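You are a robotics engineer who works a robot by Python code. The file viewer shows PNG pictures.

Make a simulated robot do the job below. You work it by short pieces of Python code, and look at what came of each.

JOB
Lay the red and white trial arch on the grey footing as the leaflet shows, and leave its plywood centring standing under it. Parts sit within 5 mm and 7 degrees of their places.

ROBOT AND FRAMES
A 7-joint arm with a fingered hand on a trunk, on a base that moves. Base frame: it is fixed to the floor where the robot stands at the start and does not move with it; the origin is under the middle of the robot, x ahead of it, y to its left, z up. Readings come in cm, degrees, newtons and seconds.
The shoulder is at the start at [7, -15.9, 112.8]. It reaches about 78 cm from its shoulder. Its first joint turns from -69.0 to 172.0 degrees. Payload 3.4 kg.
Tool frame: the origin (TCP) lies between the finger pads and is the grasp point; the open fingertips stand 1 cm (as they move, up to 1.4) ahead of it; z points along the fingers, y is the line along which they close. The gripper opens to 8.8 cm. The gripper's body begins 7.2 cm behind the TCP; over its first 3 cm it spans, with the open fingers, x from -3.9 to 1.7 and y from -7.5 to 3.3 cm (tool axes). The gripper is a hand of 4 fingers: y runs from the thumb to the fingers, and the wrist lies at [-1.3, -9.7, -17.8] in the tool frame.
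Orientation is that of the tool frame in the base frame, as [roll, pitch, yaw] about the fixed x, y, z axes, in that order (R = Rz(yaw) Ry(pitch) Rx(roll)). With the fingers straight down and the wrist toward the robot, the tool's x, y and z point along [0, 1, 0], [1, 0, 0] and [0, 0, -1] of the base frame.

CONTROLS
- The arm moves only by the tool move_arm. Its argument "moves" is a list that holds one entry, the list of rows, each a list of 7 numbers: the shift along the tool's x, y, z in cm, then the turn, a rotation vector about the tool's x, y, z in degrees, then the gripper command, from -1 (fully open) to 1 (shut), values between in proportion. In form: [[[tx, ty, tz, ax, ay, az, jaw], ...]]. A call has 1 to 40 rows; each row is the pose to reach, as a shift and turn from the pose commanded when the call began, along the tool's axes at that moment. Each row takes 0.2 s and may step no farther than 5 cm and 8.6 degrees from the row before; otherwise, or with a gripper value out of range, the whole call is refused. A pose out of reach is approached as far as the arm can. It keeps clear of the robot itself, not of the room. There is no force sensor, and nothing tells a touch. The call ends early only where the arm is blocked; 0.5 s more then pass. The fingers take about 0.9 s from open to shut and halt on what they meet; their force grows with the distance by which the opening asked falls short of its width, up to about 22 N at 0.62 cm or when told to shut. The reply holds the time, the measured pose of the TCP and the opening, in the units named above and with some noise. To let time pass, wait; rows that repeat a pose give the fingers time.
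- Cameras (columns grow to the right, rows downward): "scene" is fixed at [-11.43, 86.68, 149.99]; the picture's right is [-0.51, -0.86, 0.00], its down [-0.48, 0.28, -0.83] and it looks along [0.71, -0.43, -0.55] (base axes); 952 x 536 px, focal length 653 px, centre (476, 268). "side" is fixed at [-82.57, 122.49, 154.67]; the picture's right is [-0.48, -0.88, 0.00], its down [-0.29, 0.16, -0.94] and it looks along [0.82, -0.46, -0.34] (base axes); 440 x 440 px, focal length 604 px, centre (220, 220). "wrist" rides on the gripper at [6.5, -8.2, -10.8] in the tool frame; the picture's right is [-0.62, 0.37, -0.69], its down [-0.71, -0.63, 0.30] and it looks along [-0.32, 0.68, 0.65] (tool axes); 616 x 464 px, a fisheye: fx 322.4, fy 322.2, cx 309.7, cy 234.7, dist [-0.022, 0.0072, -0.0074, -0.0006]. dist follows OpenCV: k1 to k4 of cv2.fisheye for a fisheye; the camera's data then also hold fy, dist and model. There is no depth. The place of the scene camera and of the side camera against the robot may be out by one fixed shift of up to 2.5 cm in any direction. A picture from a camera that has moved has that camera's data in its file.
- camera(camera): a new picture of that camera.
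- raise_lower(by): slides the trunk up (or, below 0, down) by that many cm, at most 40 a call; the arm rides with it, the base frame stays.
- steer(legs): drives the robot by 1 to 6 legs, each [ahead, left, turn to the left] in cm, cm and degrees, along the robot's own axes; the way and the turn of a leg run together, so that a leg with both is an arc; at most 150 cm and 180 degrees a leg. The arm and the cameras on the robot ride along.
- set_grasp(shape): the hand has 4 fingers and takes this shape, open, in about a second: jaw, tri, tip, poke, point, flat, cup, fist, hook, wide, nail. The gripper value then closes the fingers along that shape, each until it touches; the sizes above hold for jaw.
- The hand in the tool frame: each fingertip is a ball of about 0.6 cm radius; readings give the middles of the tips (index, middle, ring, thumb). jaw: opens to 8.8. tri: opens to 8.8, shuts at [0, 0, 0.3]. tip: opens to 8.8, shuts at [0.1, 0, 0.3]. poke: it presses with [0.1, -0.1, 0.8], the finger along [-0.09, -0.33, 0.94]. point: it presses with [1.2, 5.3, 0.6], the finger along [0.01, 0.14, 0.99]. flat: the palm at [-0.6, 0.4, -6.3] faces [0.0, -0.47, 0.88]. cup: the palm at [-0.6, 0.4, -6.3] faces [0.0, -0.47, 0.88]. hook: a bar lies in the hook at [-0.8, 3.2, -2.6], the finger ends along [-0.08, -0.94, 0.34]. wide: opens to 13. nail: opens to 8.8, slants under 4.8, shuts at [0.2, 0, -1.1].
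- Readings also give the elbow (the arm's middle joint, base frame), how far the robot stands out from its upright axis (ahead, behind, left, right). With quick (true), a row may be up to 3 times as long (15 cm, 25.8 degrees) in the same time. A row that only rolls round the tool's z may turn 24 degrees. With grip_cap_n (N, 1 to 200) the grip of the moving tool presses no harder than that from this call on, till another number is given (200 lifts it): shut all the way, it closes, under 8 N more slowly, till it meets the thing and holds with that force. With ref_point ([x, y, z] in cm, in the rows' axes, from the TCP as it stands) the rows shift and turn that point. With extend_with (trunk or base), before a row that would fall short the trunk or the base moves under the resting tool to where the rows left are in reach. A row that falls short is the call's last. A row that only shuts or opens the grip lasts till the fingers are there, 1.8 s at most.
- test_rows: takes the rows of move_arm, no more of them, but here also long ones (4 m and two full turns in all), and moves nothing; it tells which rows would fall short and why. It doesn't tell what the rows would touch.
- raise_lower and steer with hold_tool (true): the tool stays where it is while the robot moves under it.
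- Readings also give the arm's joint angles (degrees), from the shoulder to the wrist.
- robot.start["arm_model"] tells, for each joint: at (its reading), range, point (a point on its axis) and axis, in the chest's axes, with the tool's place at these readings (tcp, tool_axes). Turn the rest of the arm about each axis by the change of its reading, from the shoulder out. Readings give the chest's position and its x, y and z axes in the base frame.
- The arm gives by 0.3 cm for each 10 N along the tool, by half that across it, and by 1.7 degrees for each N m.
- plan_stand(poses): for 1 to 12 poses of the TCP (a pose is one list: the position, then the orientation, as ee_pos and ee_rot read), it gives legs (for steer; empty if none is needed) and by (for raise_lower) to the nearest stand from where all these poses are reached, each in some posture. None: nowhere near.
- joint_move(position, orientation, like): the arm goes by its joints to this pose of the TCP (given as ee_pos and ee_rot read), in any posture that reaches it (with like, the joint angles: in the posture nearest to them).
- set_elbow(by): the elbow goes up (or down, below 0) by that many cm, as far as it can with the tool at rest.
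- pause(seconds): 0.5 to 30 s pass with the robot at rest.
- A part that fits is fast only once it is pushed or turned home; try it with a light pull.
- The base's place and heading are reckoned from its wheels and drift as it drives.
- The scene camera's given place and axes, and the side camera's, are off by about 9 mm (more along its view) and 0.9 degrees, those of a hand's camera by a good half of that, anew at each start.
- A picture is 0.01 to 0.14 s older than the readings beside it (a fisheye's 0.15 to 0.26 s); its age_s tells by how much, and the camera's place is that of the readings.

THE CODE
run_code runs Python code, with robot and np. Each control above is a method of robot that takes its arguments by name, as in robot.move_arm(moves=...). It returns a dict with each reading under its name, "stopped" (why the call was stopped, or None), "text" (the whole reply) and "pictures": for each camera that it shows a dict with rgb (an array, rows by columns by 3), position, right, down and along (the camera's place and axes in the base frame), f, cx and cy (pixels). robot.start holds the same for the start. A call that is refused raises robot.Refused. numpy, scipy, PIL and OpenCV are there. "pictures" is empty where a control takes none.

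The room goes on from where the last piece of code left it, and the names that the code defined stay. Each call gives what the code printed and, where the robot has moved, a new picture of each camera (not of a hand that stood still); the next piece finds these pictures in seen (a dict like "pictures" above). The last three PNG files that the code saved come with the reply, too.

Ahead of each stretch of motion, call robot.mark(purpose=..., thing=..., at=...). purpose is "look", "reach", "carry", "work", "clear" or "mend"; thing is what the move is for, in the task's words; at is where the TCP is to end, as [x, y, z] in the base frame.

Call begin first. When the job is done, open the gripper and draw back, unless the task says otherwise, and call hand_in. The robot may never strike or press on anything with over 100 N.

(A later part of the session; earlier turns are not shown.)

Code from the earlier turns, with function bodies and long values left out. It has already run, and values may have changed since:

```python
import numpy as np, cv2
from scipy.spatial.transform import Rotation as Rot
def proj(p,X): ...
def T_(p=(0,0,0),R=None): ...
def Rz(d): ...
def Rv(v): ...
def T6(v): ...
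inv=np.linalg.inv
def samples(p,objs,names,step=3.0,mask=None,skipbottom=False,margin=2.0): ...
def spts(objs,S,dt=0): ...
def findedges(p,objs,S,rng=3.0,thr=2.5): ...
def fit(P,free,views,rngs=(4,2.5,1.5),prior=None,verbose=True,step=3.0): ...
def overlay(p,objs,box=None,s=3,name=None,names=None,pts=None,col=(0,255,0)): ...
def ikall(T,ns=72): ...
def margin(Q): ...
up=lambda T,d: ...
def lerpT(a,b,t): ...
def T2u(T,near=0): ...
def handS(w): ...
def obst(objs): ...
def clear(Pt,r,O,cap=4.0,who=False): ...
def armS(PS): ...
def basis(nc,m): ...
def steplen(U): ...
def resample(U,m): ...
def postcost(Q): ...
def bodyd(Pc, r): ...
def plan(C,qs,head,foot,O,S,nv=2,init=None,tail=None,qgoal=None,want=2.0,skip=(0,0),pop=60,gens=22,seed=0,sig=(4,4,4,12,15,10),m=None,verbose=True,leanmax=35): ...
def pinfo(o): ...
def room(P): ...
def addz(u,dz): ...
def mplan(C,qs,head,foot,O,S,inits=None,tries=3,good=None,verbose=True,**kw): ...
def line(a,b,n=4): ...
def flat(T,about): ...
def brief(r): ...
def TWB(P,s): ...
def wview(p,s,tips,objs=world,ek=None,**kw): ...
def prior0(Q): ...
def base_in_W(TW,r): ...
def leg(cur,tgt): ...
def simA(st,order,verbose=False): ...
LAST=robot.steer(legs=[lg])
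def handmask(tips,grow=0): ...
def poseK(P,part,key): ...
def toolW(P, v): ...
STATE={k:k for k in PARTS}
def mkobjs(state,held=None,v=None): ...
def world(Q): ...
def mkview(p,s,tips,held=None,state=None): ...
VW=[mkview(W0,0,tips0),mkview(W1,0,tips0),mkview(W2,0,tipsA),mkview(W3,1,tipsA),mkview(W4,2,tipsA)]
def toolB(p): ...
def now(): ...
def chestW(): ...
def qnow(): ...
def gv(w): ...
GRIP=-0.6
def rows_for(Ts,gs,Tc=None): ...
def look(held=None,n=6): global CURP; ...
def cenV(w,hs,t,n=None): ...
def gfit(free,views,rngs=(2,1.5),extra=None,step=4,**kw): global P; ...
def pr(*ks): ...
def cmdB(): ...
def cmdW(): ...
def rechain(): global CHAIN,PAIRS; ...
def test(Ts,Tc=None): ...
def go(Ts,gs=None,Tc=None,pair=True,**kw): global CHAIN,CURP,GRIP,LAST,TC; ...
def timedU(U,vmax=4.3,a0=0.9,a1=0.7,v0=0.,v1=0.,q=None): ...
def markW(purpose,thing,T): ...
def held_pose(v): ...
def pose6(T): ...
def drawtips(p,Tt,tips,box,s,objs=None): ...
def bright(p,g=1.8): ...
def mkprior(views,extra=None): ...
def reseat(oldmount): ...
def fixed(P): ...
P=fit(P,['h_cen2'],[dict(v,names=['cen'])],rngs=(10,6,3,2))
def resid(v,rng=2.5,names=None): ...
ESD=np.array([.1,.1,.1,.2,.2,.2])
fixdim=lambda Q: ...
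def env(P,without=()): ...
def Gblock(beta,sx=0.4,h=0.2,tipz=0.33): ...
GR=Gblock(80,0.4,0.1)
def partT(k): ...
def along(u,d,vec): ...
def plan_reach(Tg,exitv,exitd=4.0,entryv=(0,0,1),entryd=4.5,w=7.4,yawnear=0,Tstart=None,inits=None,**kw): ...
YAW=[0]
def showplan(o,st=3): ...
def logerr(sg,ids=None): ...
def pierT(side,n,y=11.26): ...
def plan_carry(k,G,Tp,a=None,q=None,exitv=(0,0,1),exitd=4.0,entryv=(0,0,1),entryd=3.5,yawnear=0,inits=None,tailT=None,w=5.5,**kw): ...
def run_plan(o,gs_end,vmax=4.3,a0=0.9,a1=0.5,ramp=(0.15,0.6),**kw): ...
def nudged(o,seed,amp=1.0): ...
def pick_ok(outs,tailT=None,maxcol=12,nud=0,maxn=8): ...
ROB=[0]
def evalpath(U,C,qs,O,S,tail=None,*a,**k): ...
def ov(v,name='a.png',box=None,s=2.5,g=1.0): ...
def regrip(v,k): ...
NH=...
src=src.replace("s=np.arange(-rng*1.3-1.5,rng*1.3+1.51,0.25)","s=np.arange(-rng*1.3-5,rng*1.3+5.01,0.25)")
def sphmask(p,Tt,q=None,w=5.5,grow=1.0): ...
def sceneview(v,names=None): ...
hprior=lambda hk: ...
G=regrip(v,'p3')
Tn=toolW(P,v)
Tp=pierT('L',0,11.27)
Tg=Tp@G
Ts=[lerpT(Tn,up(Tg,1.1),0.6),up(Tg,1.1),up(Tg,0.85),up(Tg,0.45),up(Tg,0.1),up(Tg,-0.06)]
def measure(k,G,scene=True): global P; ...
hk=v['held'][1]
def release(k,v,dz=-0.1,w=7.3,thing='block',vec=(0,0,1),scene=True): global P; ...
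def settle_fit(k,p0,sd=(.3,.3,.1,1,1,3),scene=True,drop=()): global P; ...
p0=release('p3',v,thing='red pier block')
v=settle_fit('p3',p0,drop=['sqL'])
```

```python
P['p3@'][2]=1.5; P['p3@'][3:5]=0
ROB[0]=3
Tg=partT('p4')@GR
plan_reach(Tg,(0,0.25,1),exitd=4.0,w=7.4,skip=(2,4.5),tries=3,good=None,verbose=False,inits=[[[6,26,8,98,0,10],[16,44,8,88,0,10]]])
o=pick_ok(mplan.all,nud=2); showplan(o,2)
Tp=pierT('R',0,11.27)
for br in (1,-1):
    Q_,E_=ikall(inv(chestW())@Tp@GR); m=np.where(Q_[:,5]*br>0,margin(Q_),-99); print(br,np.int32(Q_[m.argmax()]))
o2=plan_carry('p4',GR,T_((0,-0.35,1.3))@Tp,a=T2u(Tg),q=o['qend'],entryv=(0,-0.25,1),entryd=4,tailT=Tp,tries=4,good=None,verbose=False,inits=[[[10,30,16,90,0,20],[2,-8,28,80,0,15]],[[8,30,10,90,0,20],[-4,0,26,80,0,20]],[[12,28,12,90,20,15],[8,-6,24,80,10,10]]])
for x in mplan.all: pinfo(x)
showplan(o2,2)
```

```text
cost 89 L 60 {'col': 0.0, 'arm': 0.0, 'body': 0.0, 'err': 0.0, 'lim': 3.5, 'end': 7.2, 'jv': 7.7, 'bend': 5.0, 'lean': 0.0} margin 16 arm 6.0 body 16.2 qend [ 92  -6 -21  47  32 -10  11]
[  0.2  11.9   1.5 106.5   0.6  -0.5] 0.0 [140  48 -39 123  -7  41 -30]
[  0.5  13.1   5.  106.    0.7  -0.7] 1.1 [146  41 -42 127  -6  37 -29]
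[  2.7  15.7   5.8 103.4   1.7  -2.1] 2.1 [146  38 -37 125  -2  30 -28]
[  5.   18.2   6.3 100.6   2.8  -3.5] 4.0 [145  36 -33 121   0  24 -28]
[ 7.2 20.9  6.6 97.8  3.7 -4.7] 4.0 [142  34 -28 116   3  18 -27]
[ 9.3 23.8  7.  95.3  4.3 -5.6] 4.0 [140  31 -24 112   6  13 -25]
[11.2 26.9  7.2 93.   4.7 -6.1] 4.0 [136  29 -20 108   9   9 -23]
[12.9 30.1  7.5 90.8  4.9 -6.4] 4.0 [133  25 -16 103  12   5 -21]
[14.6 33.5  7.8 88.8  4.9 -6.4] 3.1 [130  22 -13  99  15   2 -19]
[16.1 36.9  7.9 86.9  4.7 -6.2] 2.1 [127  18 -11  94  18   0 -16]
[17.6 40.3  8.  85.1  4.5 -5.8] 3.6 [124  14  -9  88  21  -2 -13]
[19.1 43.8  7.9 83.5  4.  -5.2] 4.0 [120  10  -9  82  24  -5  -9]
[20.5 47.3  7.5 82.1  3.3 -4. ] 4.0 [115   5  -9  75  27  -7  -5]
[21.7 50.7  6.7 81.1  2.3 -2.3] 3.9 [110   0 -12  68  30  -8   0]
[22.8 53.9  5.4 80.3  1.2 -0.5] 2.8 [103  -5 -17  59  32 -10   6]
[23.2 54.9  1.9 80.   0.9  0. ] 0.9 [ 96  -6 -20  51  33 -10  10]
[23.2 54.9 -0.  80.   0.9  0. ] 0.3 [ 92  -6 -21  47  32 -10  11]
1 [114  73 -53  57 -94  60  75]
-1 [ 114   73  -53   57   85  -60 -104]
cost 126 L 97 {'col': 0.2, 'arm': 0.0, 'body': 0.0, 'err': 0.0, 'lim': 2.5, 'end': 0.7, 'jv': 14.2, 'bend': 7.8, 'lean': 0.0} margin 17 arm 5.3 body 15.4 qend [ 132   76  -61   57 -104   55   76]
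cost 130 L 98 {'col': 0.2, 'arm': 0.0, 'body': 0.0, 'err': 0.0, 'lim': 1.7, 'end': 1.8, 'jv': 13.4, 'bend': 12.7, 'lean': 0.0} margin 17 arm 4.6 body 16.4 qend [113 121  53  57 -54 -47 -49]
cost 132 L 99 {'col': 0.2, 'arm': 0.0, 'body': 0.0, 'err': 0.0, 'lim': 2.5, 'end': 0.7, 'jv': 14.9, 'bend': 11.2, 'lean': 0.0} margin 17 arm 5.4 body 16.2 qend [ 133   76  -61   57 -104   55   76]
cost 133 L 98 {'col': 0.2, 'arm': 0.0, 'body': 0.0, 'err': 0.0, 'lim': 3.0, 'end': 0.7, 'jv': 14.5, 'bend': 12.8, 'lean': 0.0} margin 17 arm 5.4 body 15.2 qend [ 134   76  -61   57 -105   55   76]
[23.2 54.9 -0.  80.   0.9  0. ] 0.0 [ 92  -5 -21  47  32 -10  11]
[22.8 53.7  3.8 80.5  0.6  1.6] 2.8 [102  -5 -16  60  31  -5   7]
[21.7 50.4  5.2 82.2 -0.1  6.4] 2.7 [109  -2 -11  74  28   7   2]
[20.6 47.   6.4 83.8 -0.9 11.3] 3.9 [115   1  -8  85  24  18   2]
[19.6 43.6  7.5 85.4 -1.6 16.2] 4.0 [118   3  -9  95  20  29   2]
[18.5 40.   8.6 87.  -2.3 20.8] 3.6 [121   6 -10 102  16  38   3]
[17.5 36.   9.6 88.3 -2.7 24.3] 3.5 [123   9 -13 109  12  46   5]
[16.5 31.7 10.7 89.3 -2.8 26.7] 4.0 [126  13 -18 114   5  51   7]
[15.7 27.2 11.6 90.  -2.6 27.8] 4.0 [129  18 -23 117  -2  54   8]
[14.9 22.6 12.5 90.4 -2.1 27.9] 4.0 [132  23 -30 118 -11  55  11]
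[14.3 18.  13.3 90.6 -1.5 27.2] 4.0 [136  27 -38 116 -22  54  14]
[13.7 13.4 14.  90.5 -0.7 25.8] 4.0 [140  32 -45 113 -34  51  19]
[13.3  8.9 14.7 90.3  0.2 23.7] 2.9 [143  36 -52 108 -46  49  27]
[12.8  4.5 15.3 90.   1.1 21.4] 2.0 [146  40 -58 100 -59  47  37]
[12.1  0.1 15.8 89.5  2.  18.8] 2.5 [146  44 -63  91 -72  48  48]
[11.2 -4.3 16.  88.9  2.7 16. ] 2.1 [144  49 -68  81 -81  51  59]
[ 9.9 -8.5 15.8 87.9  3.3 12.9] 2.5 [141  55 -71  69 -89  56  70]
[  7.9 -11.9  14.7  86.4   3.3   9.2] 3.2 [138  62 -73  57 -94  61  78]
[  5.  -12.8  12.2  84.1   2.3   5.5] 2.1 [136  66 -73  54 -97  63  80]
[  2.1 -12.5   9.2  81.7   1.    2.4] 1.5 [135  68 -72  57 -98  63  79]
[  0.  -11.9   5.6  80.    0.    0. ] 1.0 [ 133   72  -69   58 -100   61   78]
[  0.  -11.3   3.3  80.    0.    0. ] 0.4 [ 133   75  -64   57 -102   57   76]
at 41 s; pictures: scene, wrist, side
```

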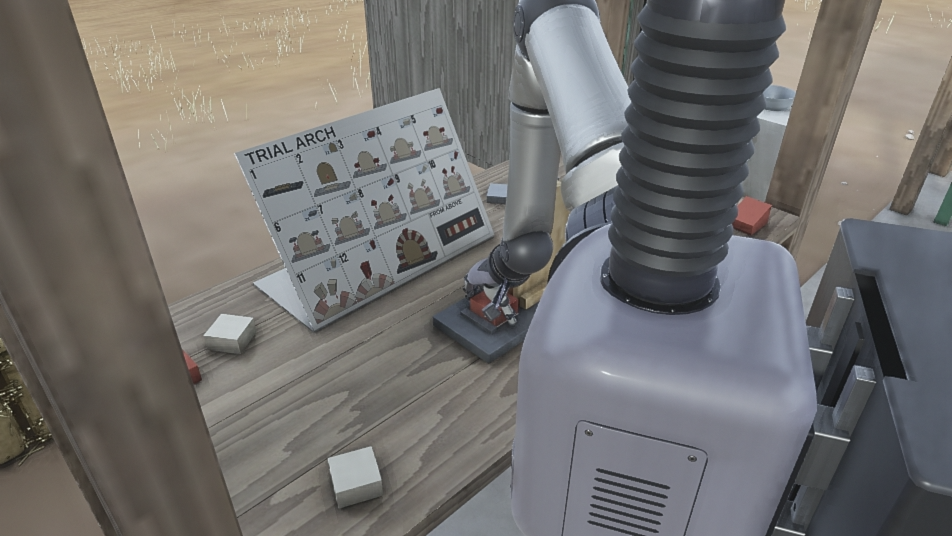

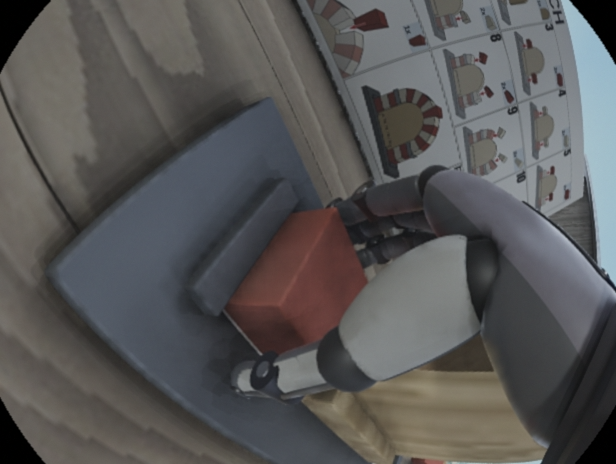

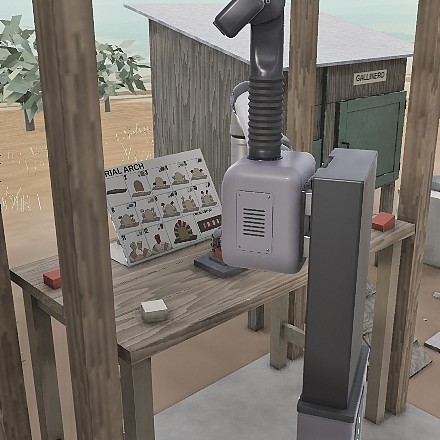

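```python
def grasp(k,G,dy=0,cap=8,show=True,tol=0.12):
    global P
    v=look(); P=fit(P,[v['ek']],[v],rngs=(14,9,5,3,2),prior=lambda Q:Q[v['ek']]*0.5/np.array([.25,.25,.25,.25,.25,.25]),step=3)
    Tpart=partT(k)@T_(R=Rz(dy)); Tn=toolW(P,v); Tw=Tpart@G@T_((0,0.12,0)); d=Tw[:3,3]-Tn[:3,3]
    print('e',P[v['ek']],'tool in part',T2u(inv(Tpart)@Tn),'trim',d)
    if show: ov(v,'b.png',box=(150,80,490,440),s=3,g=1.5)
    if np.linalg.norm(d)>0.8: raise RuntimeError('large offset, look first')
    if np.linalg.norm(d)>tol:
        Tg=T_(d)@Tn; go([Tg,Tg],[GRIP,1.0],Tc=Tn,grip_cap_n=cap,pair=False)
    else: Tg=Tn; go([Tn],[1.0],Tc=Tn,grip_cap_n=cap,pair=False)
    G0=inv(Tpart)@Tg; NH[0]+=1; hk='h%d'%NH[0]; P[hk]=np.zeros(6); v=look((k,hk,G0))
    P=fit(P,[hk],[dict(v,names=[k])],rngs=(12,8,5,3,2),prior=lambda Q:Q[hk]*0.5/np.array([.2,.2,.2,1.5,1.5,1.5]),step=2.5)
    G1=regrip(v,k); print('held: tool in part',T2u(G1),'tips',LAST['fingertips'])
    if show: ov(v,'a.png',box=(150,80,490,440),s=3,g=1.5)
    return G1
markW('reach','red pier block',Tg); run_plan(o,gv(7.7))
G=grasp('p4',GR)
```

```text
t 45.9 rows 20 W [23.33 55.1  -0.1  79.74  0.98 -0.07] w 7.6 q [92.0, -5.7, -20.6, 46.9, 31.2, -10.7, 12.8] dq [ 0  0  0  0 -2  0  1] err [0.2  0.18 0.13] [ 0.09  0.26 -0.08] stopped None
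fit [(173, 0.15)]
e [-0.23  0.06 -0.09  0.24 -0.07 -0.17] tool in part [ 0.03  0.75  0.32 79.72  0.39  0.03] trim [ 0.09 -0.41  0.17]
t 48.0 rows 2 W [23.18 54.61  0.16 79.84  0.95 -0.12] w 5.06 q [93.0, -5.0, -19.4, 48.2, 31.0, -10.1, 11.6] dq [0 0 0 1 0 0 0] err [-0.23 -0.1  -0.21] [ 0.08 -0.12  0.34] stopped None
fit [(74, 0.55)]
held: tool in part [ 0.18  0.5   0.47 79.46 -3.47  0.02] tips [[0.46, 3.11, 0.28], [-0.9, 3.04, 0.31], [-2.33, 3.03, -0.02], [-0.02, -3.23, 0.34]]
at 48 s; pictures: scene, wrist, side, b.png, a.png
```

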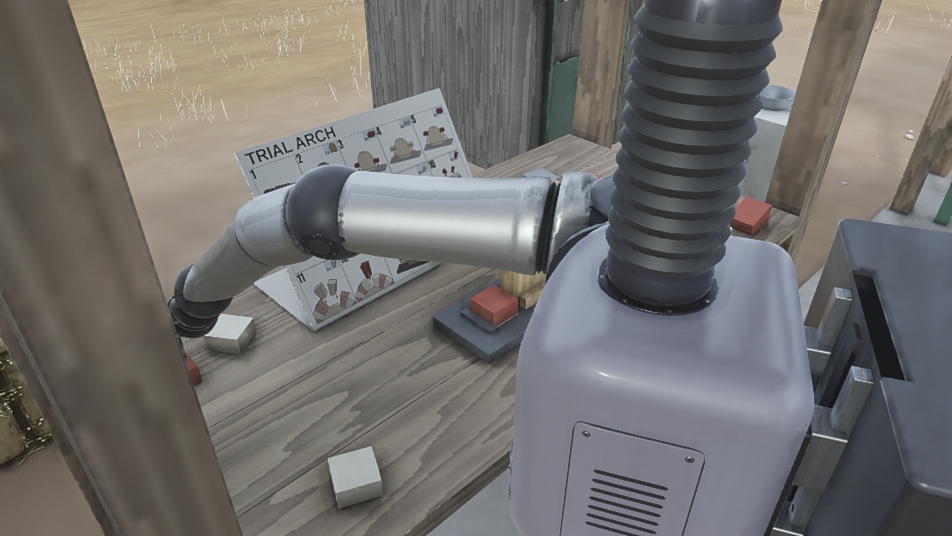

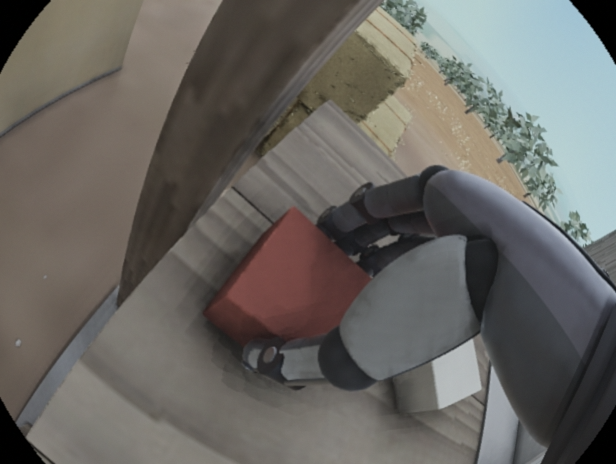

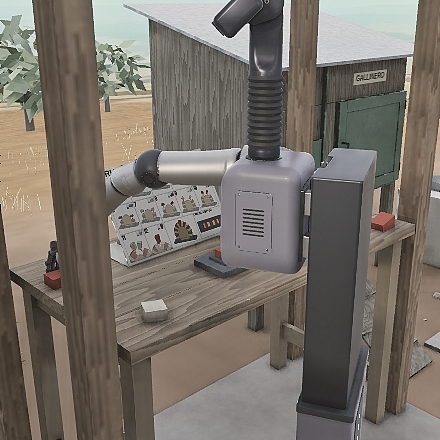

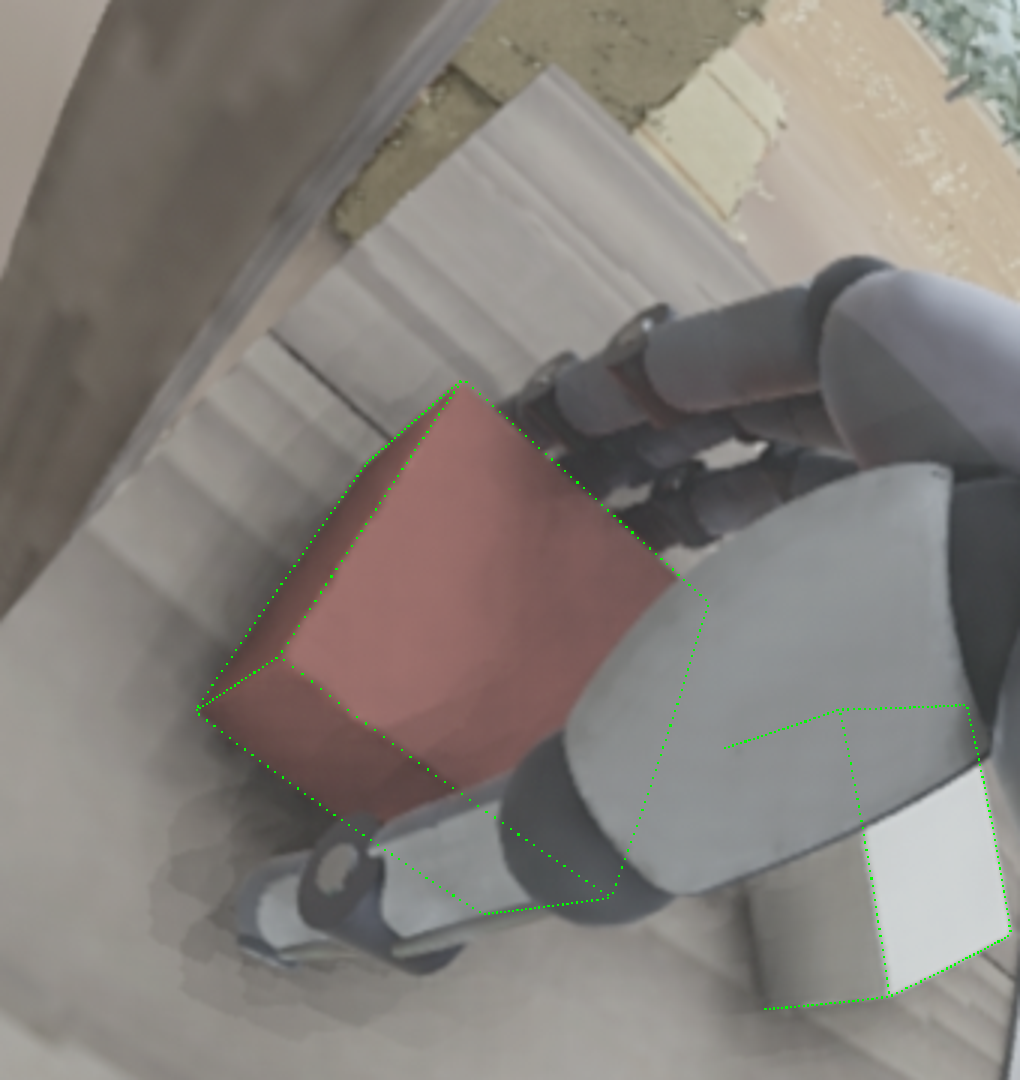

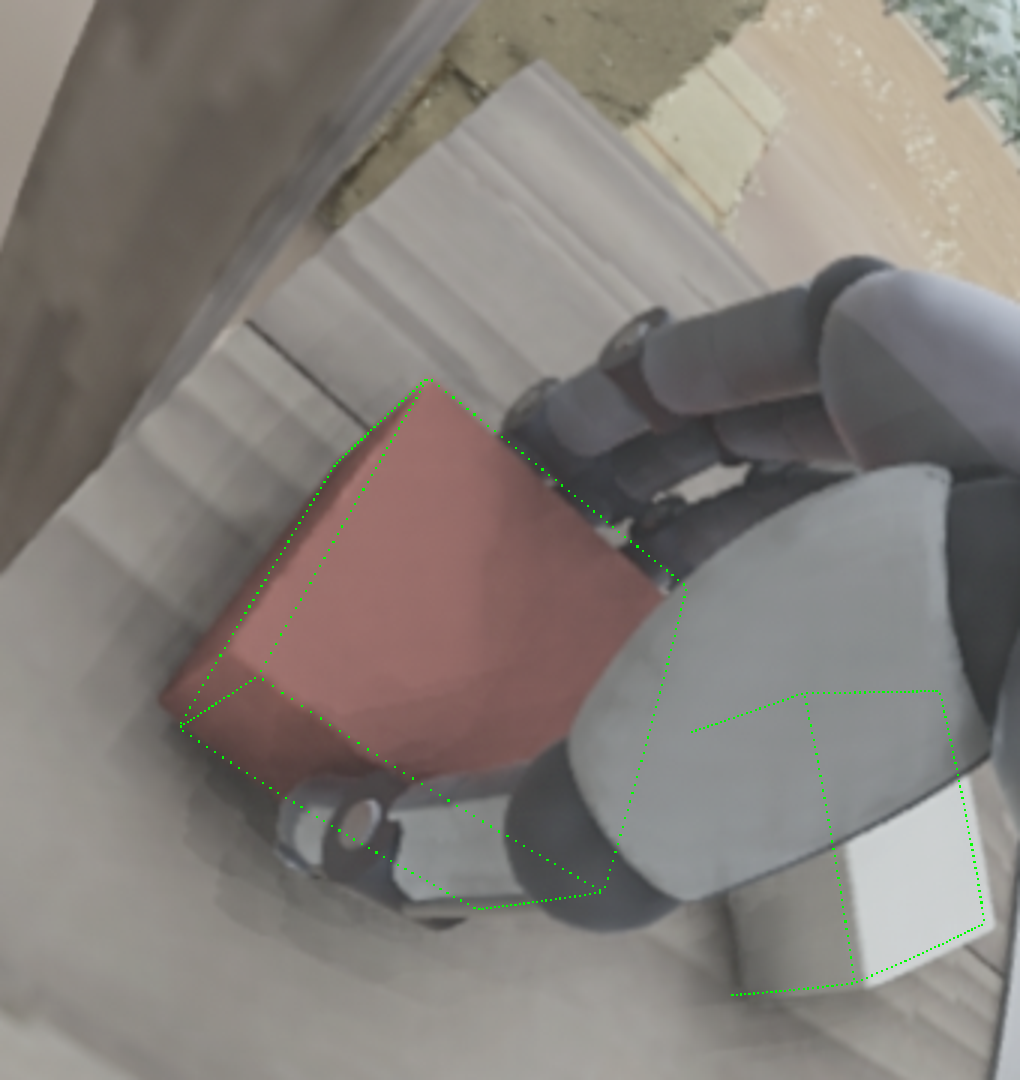

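```python
src=src.replace("min(cs[f1],cs[f2])<0.12 and not","min(cs[f1],cs[f2])<(0.12 if np.linalg.norm(V.mean(0)-o)>20 else 0.05) and not")
open('lib2.py','w').write(src); exec(src)
def score(Q,v,names):
    p=v['cam'](Q); ob=v['objs'](Q); S=samples(p,ob,names,mask=v['mask'],step=2.5); S,q,nr,w=findedges(p,ob,S,2.0)
    if not S: return 0
    r=((q-proj(p,spts(ob,S)))*nr).sum(1); return float((w*np.exp(-r**2/(2*0.7**2))).sum())
def multifit(key,v,names,sd,prior,n=10,rngs=(7,4,2.5,2)):
    global P
    rs=np.random.RandomState(0); best=[]; x0=P[key].copy(); sd=np.array(sd,float)
    for i in range(n):
        Q=dict(P); Q[key]=x0+(rs.randn(len(x0))*sd if i else 0)
        try: Q=fit(Q,[key],[dict(v,names=names)],rngs=rngs,prior=prior,step=3,verbose=False)
        except Exception as e: continue
        best.append((score(Q,v,names)-2*float((prior(Q)**2).sum()),Q[key]))
    best.sort(key=lambda b:-b[0]); P[key]=best[0][1]; return [round(b[0]) for b in best]
v=VW[-1]; hk=v['held'][1]; P[hk]=np.zeros(6)
print(multifit(hk,v,['p4'],[.15,.15,.15,1,1,1.5],hprior(hk))); G=regrip(v,'p4'); print(T2u(G)); ov(v,'a.png',box=(150,80,490,440),s=3,g=1.5)
Tp=pierT('R',0,11.27)
plan_carry('p4',G,T_((0,-0.35,1.4))@Tp,entryv=(0,-0.25,1),entryd=4,tailT=Tp,tries=3,good=None,verbose=False,inits=[o2['V']],qgoal=np.array([132,76,-61,57,-104,55,76.]))
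o=pick_ok(mplan.all,Tp@G,nud=2); showplan(o,3)
```

```text
[70, 70, 70, 70, 70, 70, 70, 68, 57, 23]
[ 0.26  0.3   0.59 79.7   1.77 -0.52]
cost 124 L 97 {'col': 0.1, 'arm': 0.0, 'body': 0.0, 'err': 0.0, 'lim': 2.2, 'end': 0.9, 'jv': 14.5, 'bend': 6.0, 'lean': 0.0, 'goal': 0.5} margin 18 arm 5.0 body 16.2 qend [ 131   78  -58   53 -108   56   78]
[23.2 54.5  0.2 80.   0.9 -0. ] 0.0 [ 92  -4 -19  48  30  -9  11]
[22.6 52.1  4.4 81.2  0.9  3.4] 2.1 [105  -2 -13  66  28   0   5]
[21.3 47.4  6.  83.5  0.9 10. ] 3.3 [113   3  -8  82  21  15   1]
[20.  42.7  7.4 85.9  0.9 16.8] 4.0 [118   8  -8  94  14  30   1]
[18.7 37.7  8.7 88.1  0.9 22.9] 2.3 [121  12 -11 104   8  43   2]
[17.4 32.1 10.  89.8  1.1 27. ] 3.4 [125  17 -16 111   0  51   4]
[16.2 26.  11.3 90.9  1.5 28.7] 4.0 [129  23 -24 115  -9  55   6]
[15.1 19.8 12.6 91.3  2.  28. ] 4.0 [134  29 -35 115 -22  55  11]
[14.1 13.7 13.7 91.2  2.6 25.7] 4.0 [140  34 -45 111 -37  51  18]
[13.3  7.7 14.7 90.8  3.2 22. ] 2.3 [145  38 -54 104 -54  47  31]
[12.4  1.9 15.6 90.1  3.9 17.6] 2.5 [146  42 -61  93 -72  46  47]
[11.1 -3.8 16.1 89.1  4.4 13.1] 2.3 [143  48 -67  80 -86  51  63]
[ 9.3 -9.3 15.8 87.5  4.6  8.3] 3.0 [138  56 -71  63 -95  58  76]
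[  5.9 -12.8  13.5  84.6   3.9   3.5] 2.1 [ 134   66  -72   51 -100   64   84]
[  2.  -12.4   9.1  81.2   2.4   0.7] 1.5 [ 134   70  -71   54 -101   64   81]
[  0.3 -11.3   3.5  79.7   1.8  -0.5] 0.4 [ 132   76  -62   54 -106   58   78]
[  0.3 -11.3   3.5  79.7   1.8  -0.5] 0.4 [ 132   76  -62   54 -106   58   78]
at 48 s; pictures: scene, wrist, side, a.png
```

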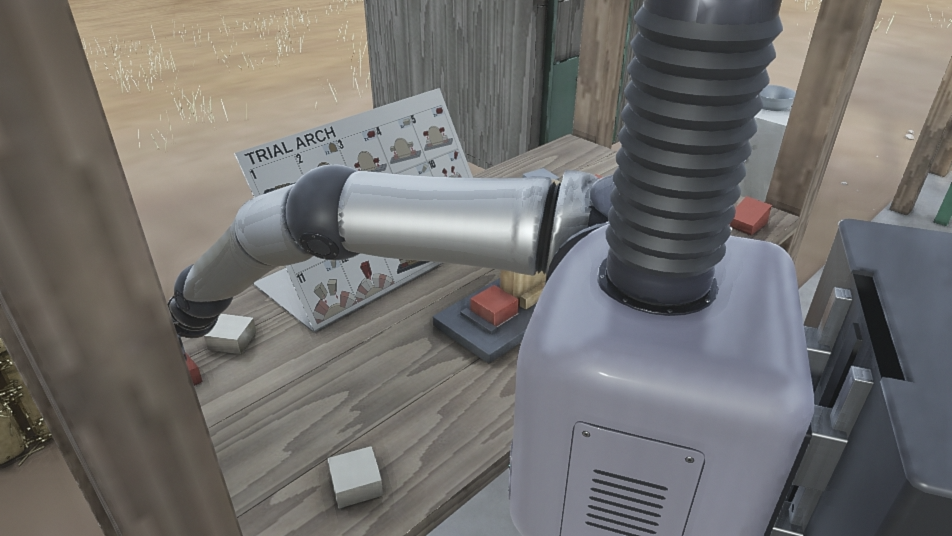

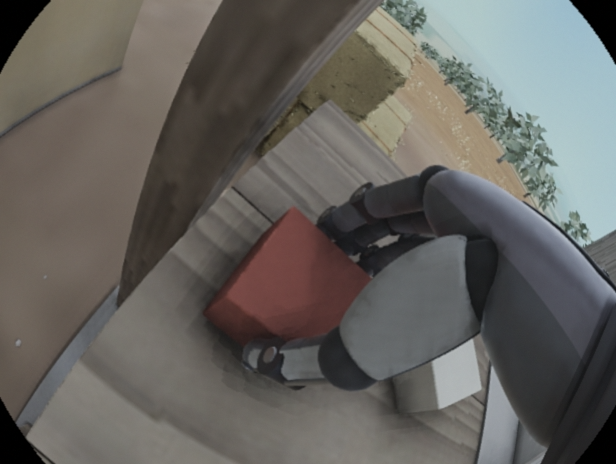

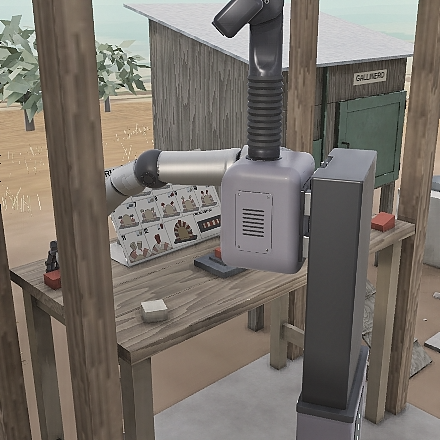

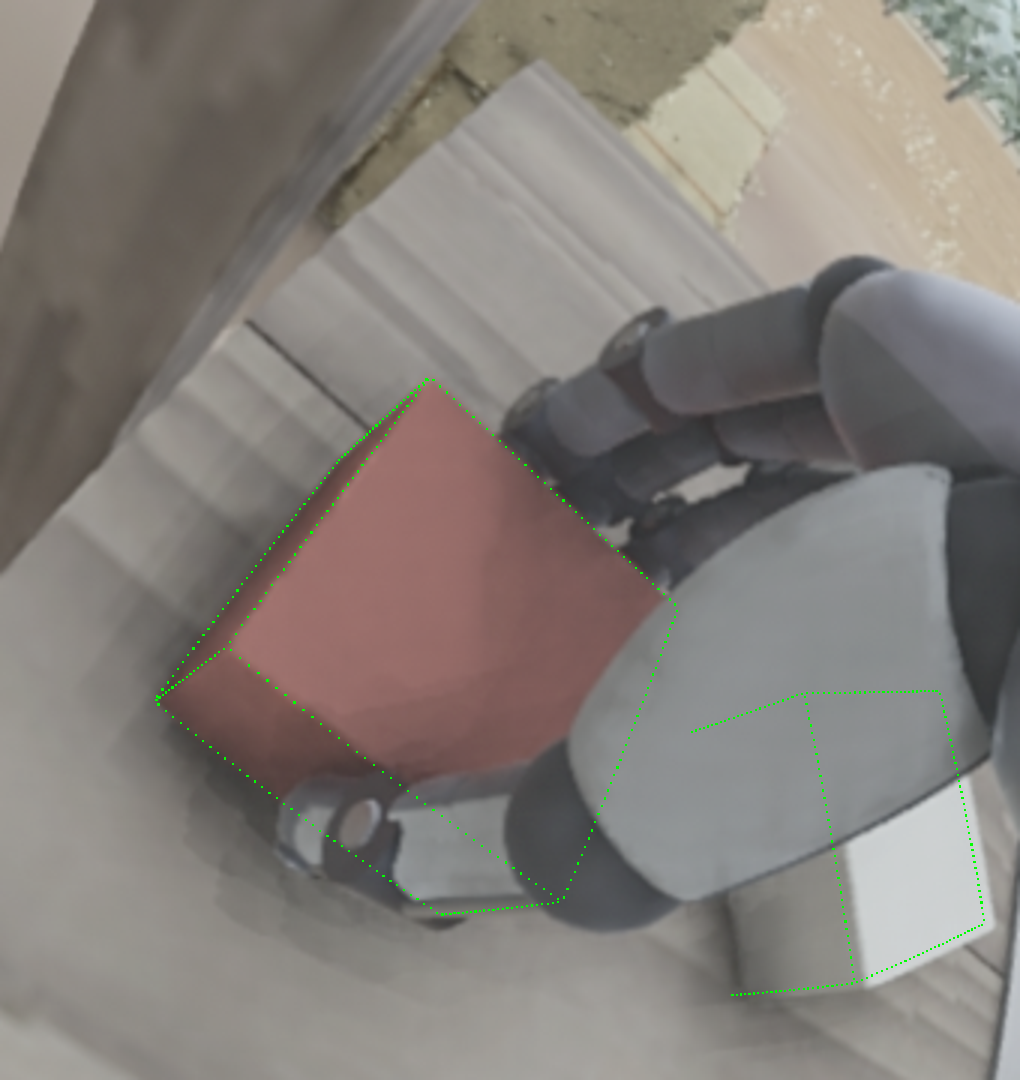

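```python
def measure(k,G,scene=True,drop=(),sd=(.3,.3,.3,3,3,3),ms=6):
    global P
    NH[0]+=1; hk='h%d'%NH[0]; P[hk]=np.zeros(6); v=look((k,hk,G)); v['names']=[n for n in v['names'] if n not in drop]; sd=np.array(sd,float); hp=lambda Q:Q[hk]*0.5/sd
    sc=multifit(hk,v,[k],np.minimum(sd,[.1,.1,.1,1,1,1]),hp,n=ms,rngs=(6,4,2.5,2) if sd[0]>0.1 else (2.5,2))
    ek=v['ek']; sc2=multifit(ek,v,[n for n in v['names'] if n!=k],ESD*1.3,lambda Q:Q[ek]*0.5/(ESD*1.5),n=4,rngs=(6,4,2.5))
    gfit([hk],[v],rngs=(2.5,2),step=2.5,extra=hp); print('wrist',pose6(held_pose(v)),'e',P[ek],'slip',P[hk],sc,sc2)
    if scene:
        vs=sceneview(v); v['vs']=vs
        gfit([hk],[v,dict(vs,w=1.5,names=[k])],rngs=(2,1.5),step=2,extra=hp); print('both ',pose6(held_pose(v)),'sd',fit.sd[hk])
    return v
markW('carry','red pier block',Tp@G); run_plan(o,None)
v=measure('p4',G,scene=False); ov(v,g=1.3);
```

```text
t 54.5 rows 27 W [  0.26 -11.31   3.62  79.72   1.94  -0.49] w 5.01 q [131.7, 75.2, -62.6, 55.4, -105.4, 59.0, 78.5] dq [-5 -1  2  0  3  1  0] err [ 0.03 -0.   -0.12] [ 0.   -0.02 -0.17] stopped None
fit [(646, 0.25)]
wrist [ -0.38 -11.67   3.24   0.31   3.78  -0.22] e [-0.04  0.14  0.22 -0.01 -0.16 -0.01] slip [ 0.43 -0.02 -0.44 -0.24 -3.68  0.45] [66, 66, 47, 47, 43, 34] [352, 352, 351, 177]
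at 54 s; pictures: scene, wrist, side, a.png
```

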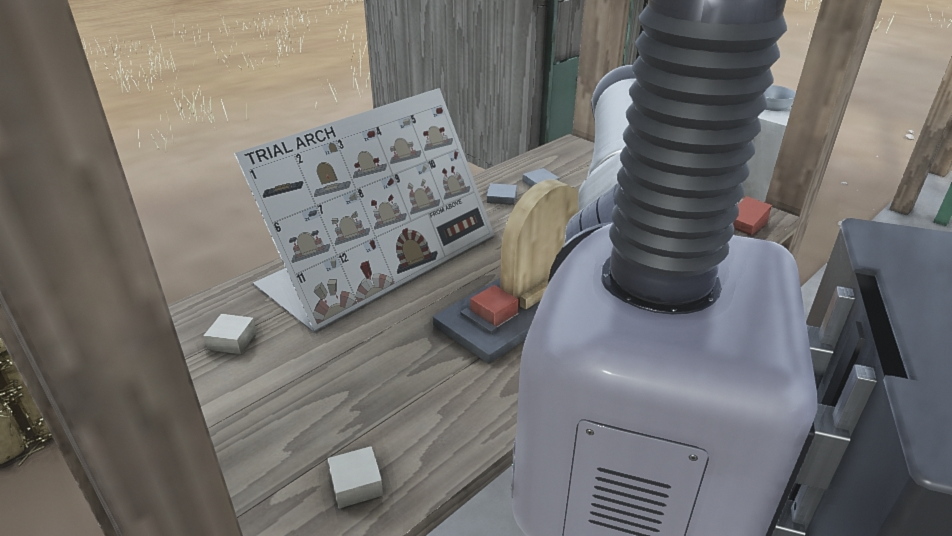

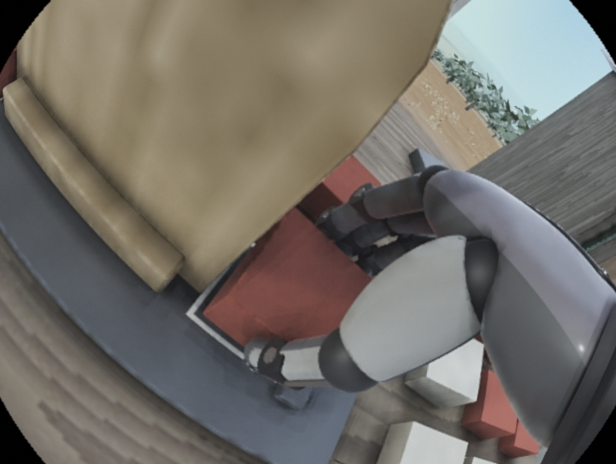

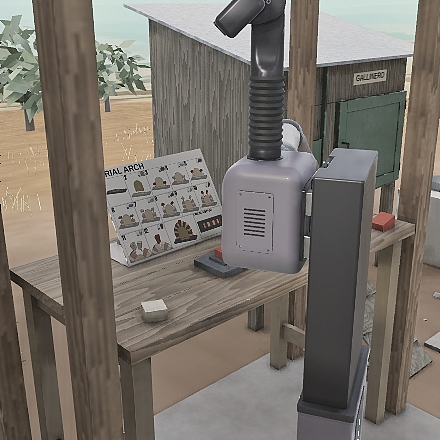

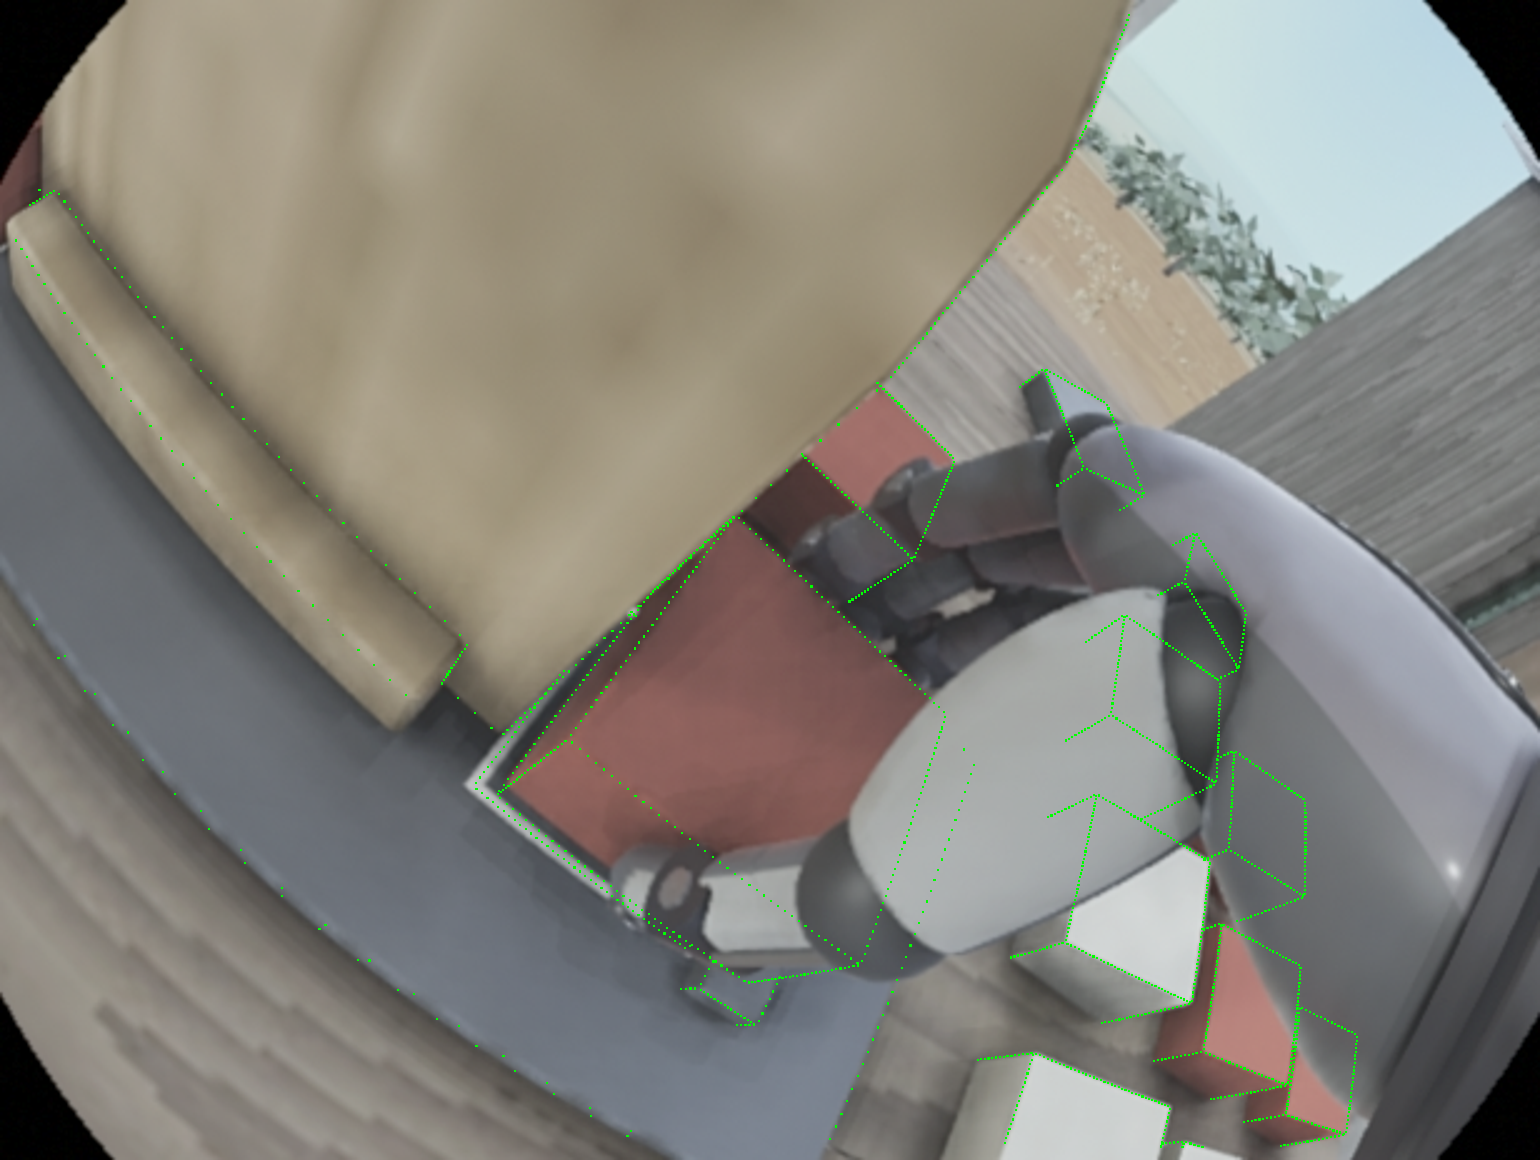

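```python
src=src.replace("    lum=g.mean(2,keepdims=True); g=np.sqrt((lum[...,0])**2+2.0*((g-lum)**2).sum(2))\n",
"""    lum=g.mean(2,keepdims=True); rg=g[...,0]-g[...,1]; g=np.sqrt((lum[...,0])**2+2.0*((g-lum)**2).sum(2))
    red=np.array([(x[0][0] in 'pr' or x[0]=='key') and x[4] in (1.0,0.5) for x in S])
    if red.any(): g[red]=np.sqrt((0.12*lum[red][...,0])**2+(1.6*rg[red])**2)
""")
open('lib2.py','w').write(src); exec(src)
vg=VW[-2]; hk0=vg['held'][1]; print(T2u(regrip(vg,'p4'))); print(multifit(hk0,vg,['p4'],[.05]*3+[.5]*3,hprior(hk0),n=3,rngs=(3,2)),T2u(regrip(vg,'p4')))
hk=v['held'][1]; P[hk]=np.zeros(6); hp=lambda Q:Q[hk]*0.5/np.array([.1,.1,.1,1.2,1.2,1.2])
print(multifit(hk,v,['p4'],[.08]*3+[.8]*3,hp,n=6,rngs=(4,2.5,2)))
gfit([hk],[v],rngs=(2.5,2),step=2.5,extra=hp); print('wrist',pose6(held_pose(v)),'e',P[v['ek']],'slip',P[hk],fit.sd[hk]); ov(v,g=1.4,box=(130,140,420,440),s=4.5);
```

```text
[ 0.26  0.3   0.59 79.7   1.77 -0.52]
[70, 67, 67] [ 0.22  0.34  0.9  79.51  1.52 -3.45]
[68, 57, 57, 57, 57, 44]
fit [(632, 0.24)]
wrist [  0.02 -11.73   2.75   0.73  -0.13  -0.23] e [-0.04  0.14  0.22 -0.01 -0.16 -0.  ] slip [ 0.01  0.04  0.02 -0.66  0.22  0.46] [0.02 0.01 0.03 0.2  0.39 0.13]
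at 54 s; pictures: a.png
```

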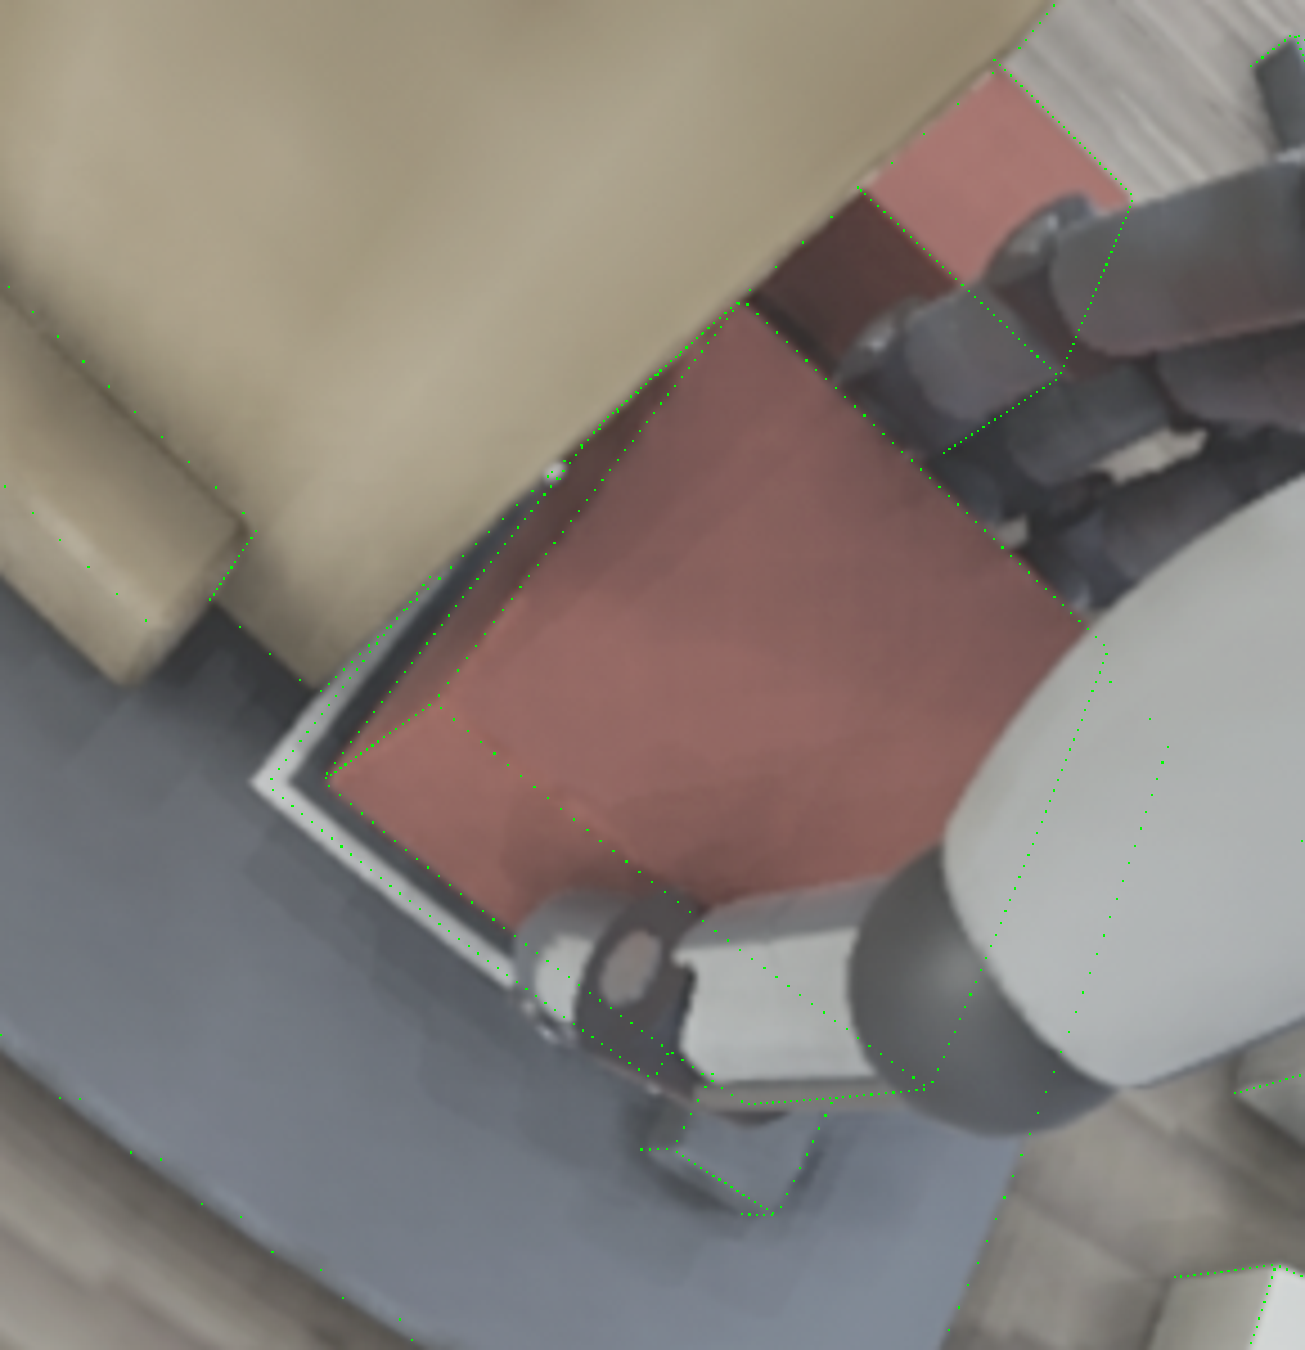

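```python
G=regrip(v,'p4'); Tn=toolW(P,v); Tp=pierT('R',0,11.29); Tg=Tp@G
Ts=[lerpT(Tn,up(Tg,1.15),0.6),up(Tg,1.15),up(Tg,0.9),up(Tg,0.5),up(Tg,0.15),up(Tg,0.0)]
go(Ts,Tc=Tn,pair=False)
v=measure('p4',G,scene=False,drop=['sqR'],sd=(.05,.05,.05,.7,.7,.7),ms=2); ov(v,g=1.4,box=(100,120,420,440),s=4);
```

```text
t 56.2 rows 6 W [  0.31 -10.95   2.31  80.19   1.98  -0.54] w 4.97 q [131.3, 75.9, -60.1, 56.5, -105.9, 56.5, 76.7] dq [0 0 0 0 1 0 0] err [ 0.02  0.04 -0.2 ] [-0.26  0.16  0.2 ] stopped None
fit [(456, 0.24)]
wrist [  0.18 -11.36   1.52  -0.14  -0.55  -0.19] e [-0.14  0.02  0.22 -0.    0.31 -0.  ] slip [-0.03  0.06 -0.02  0.12  0.12 -0.18] [23, 12] [246, 240, 232, 173]
at 56 s; pictures: scene, wrist, side, a.png
```

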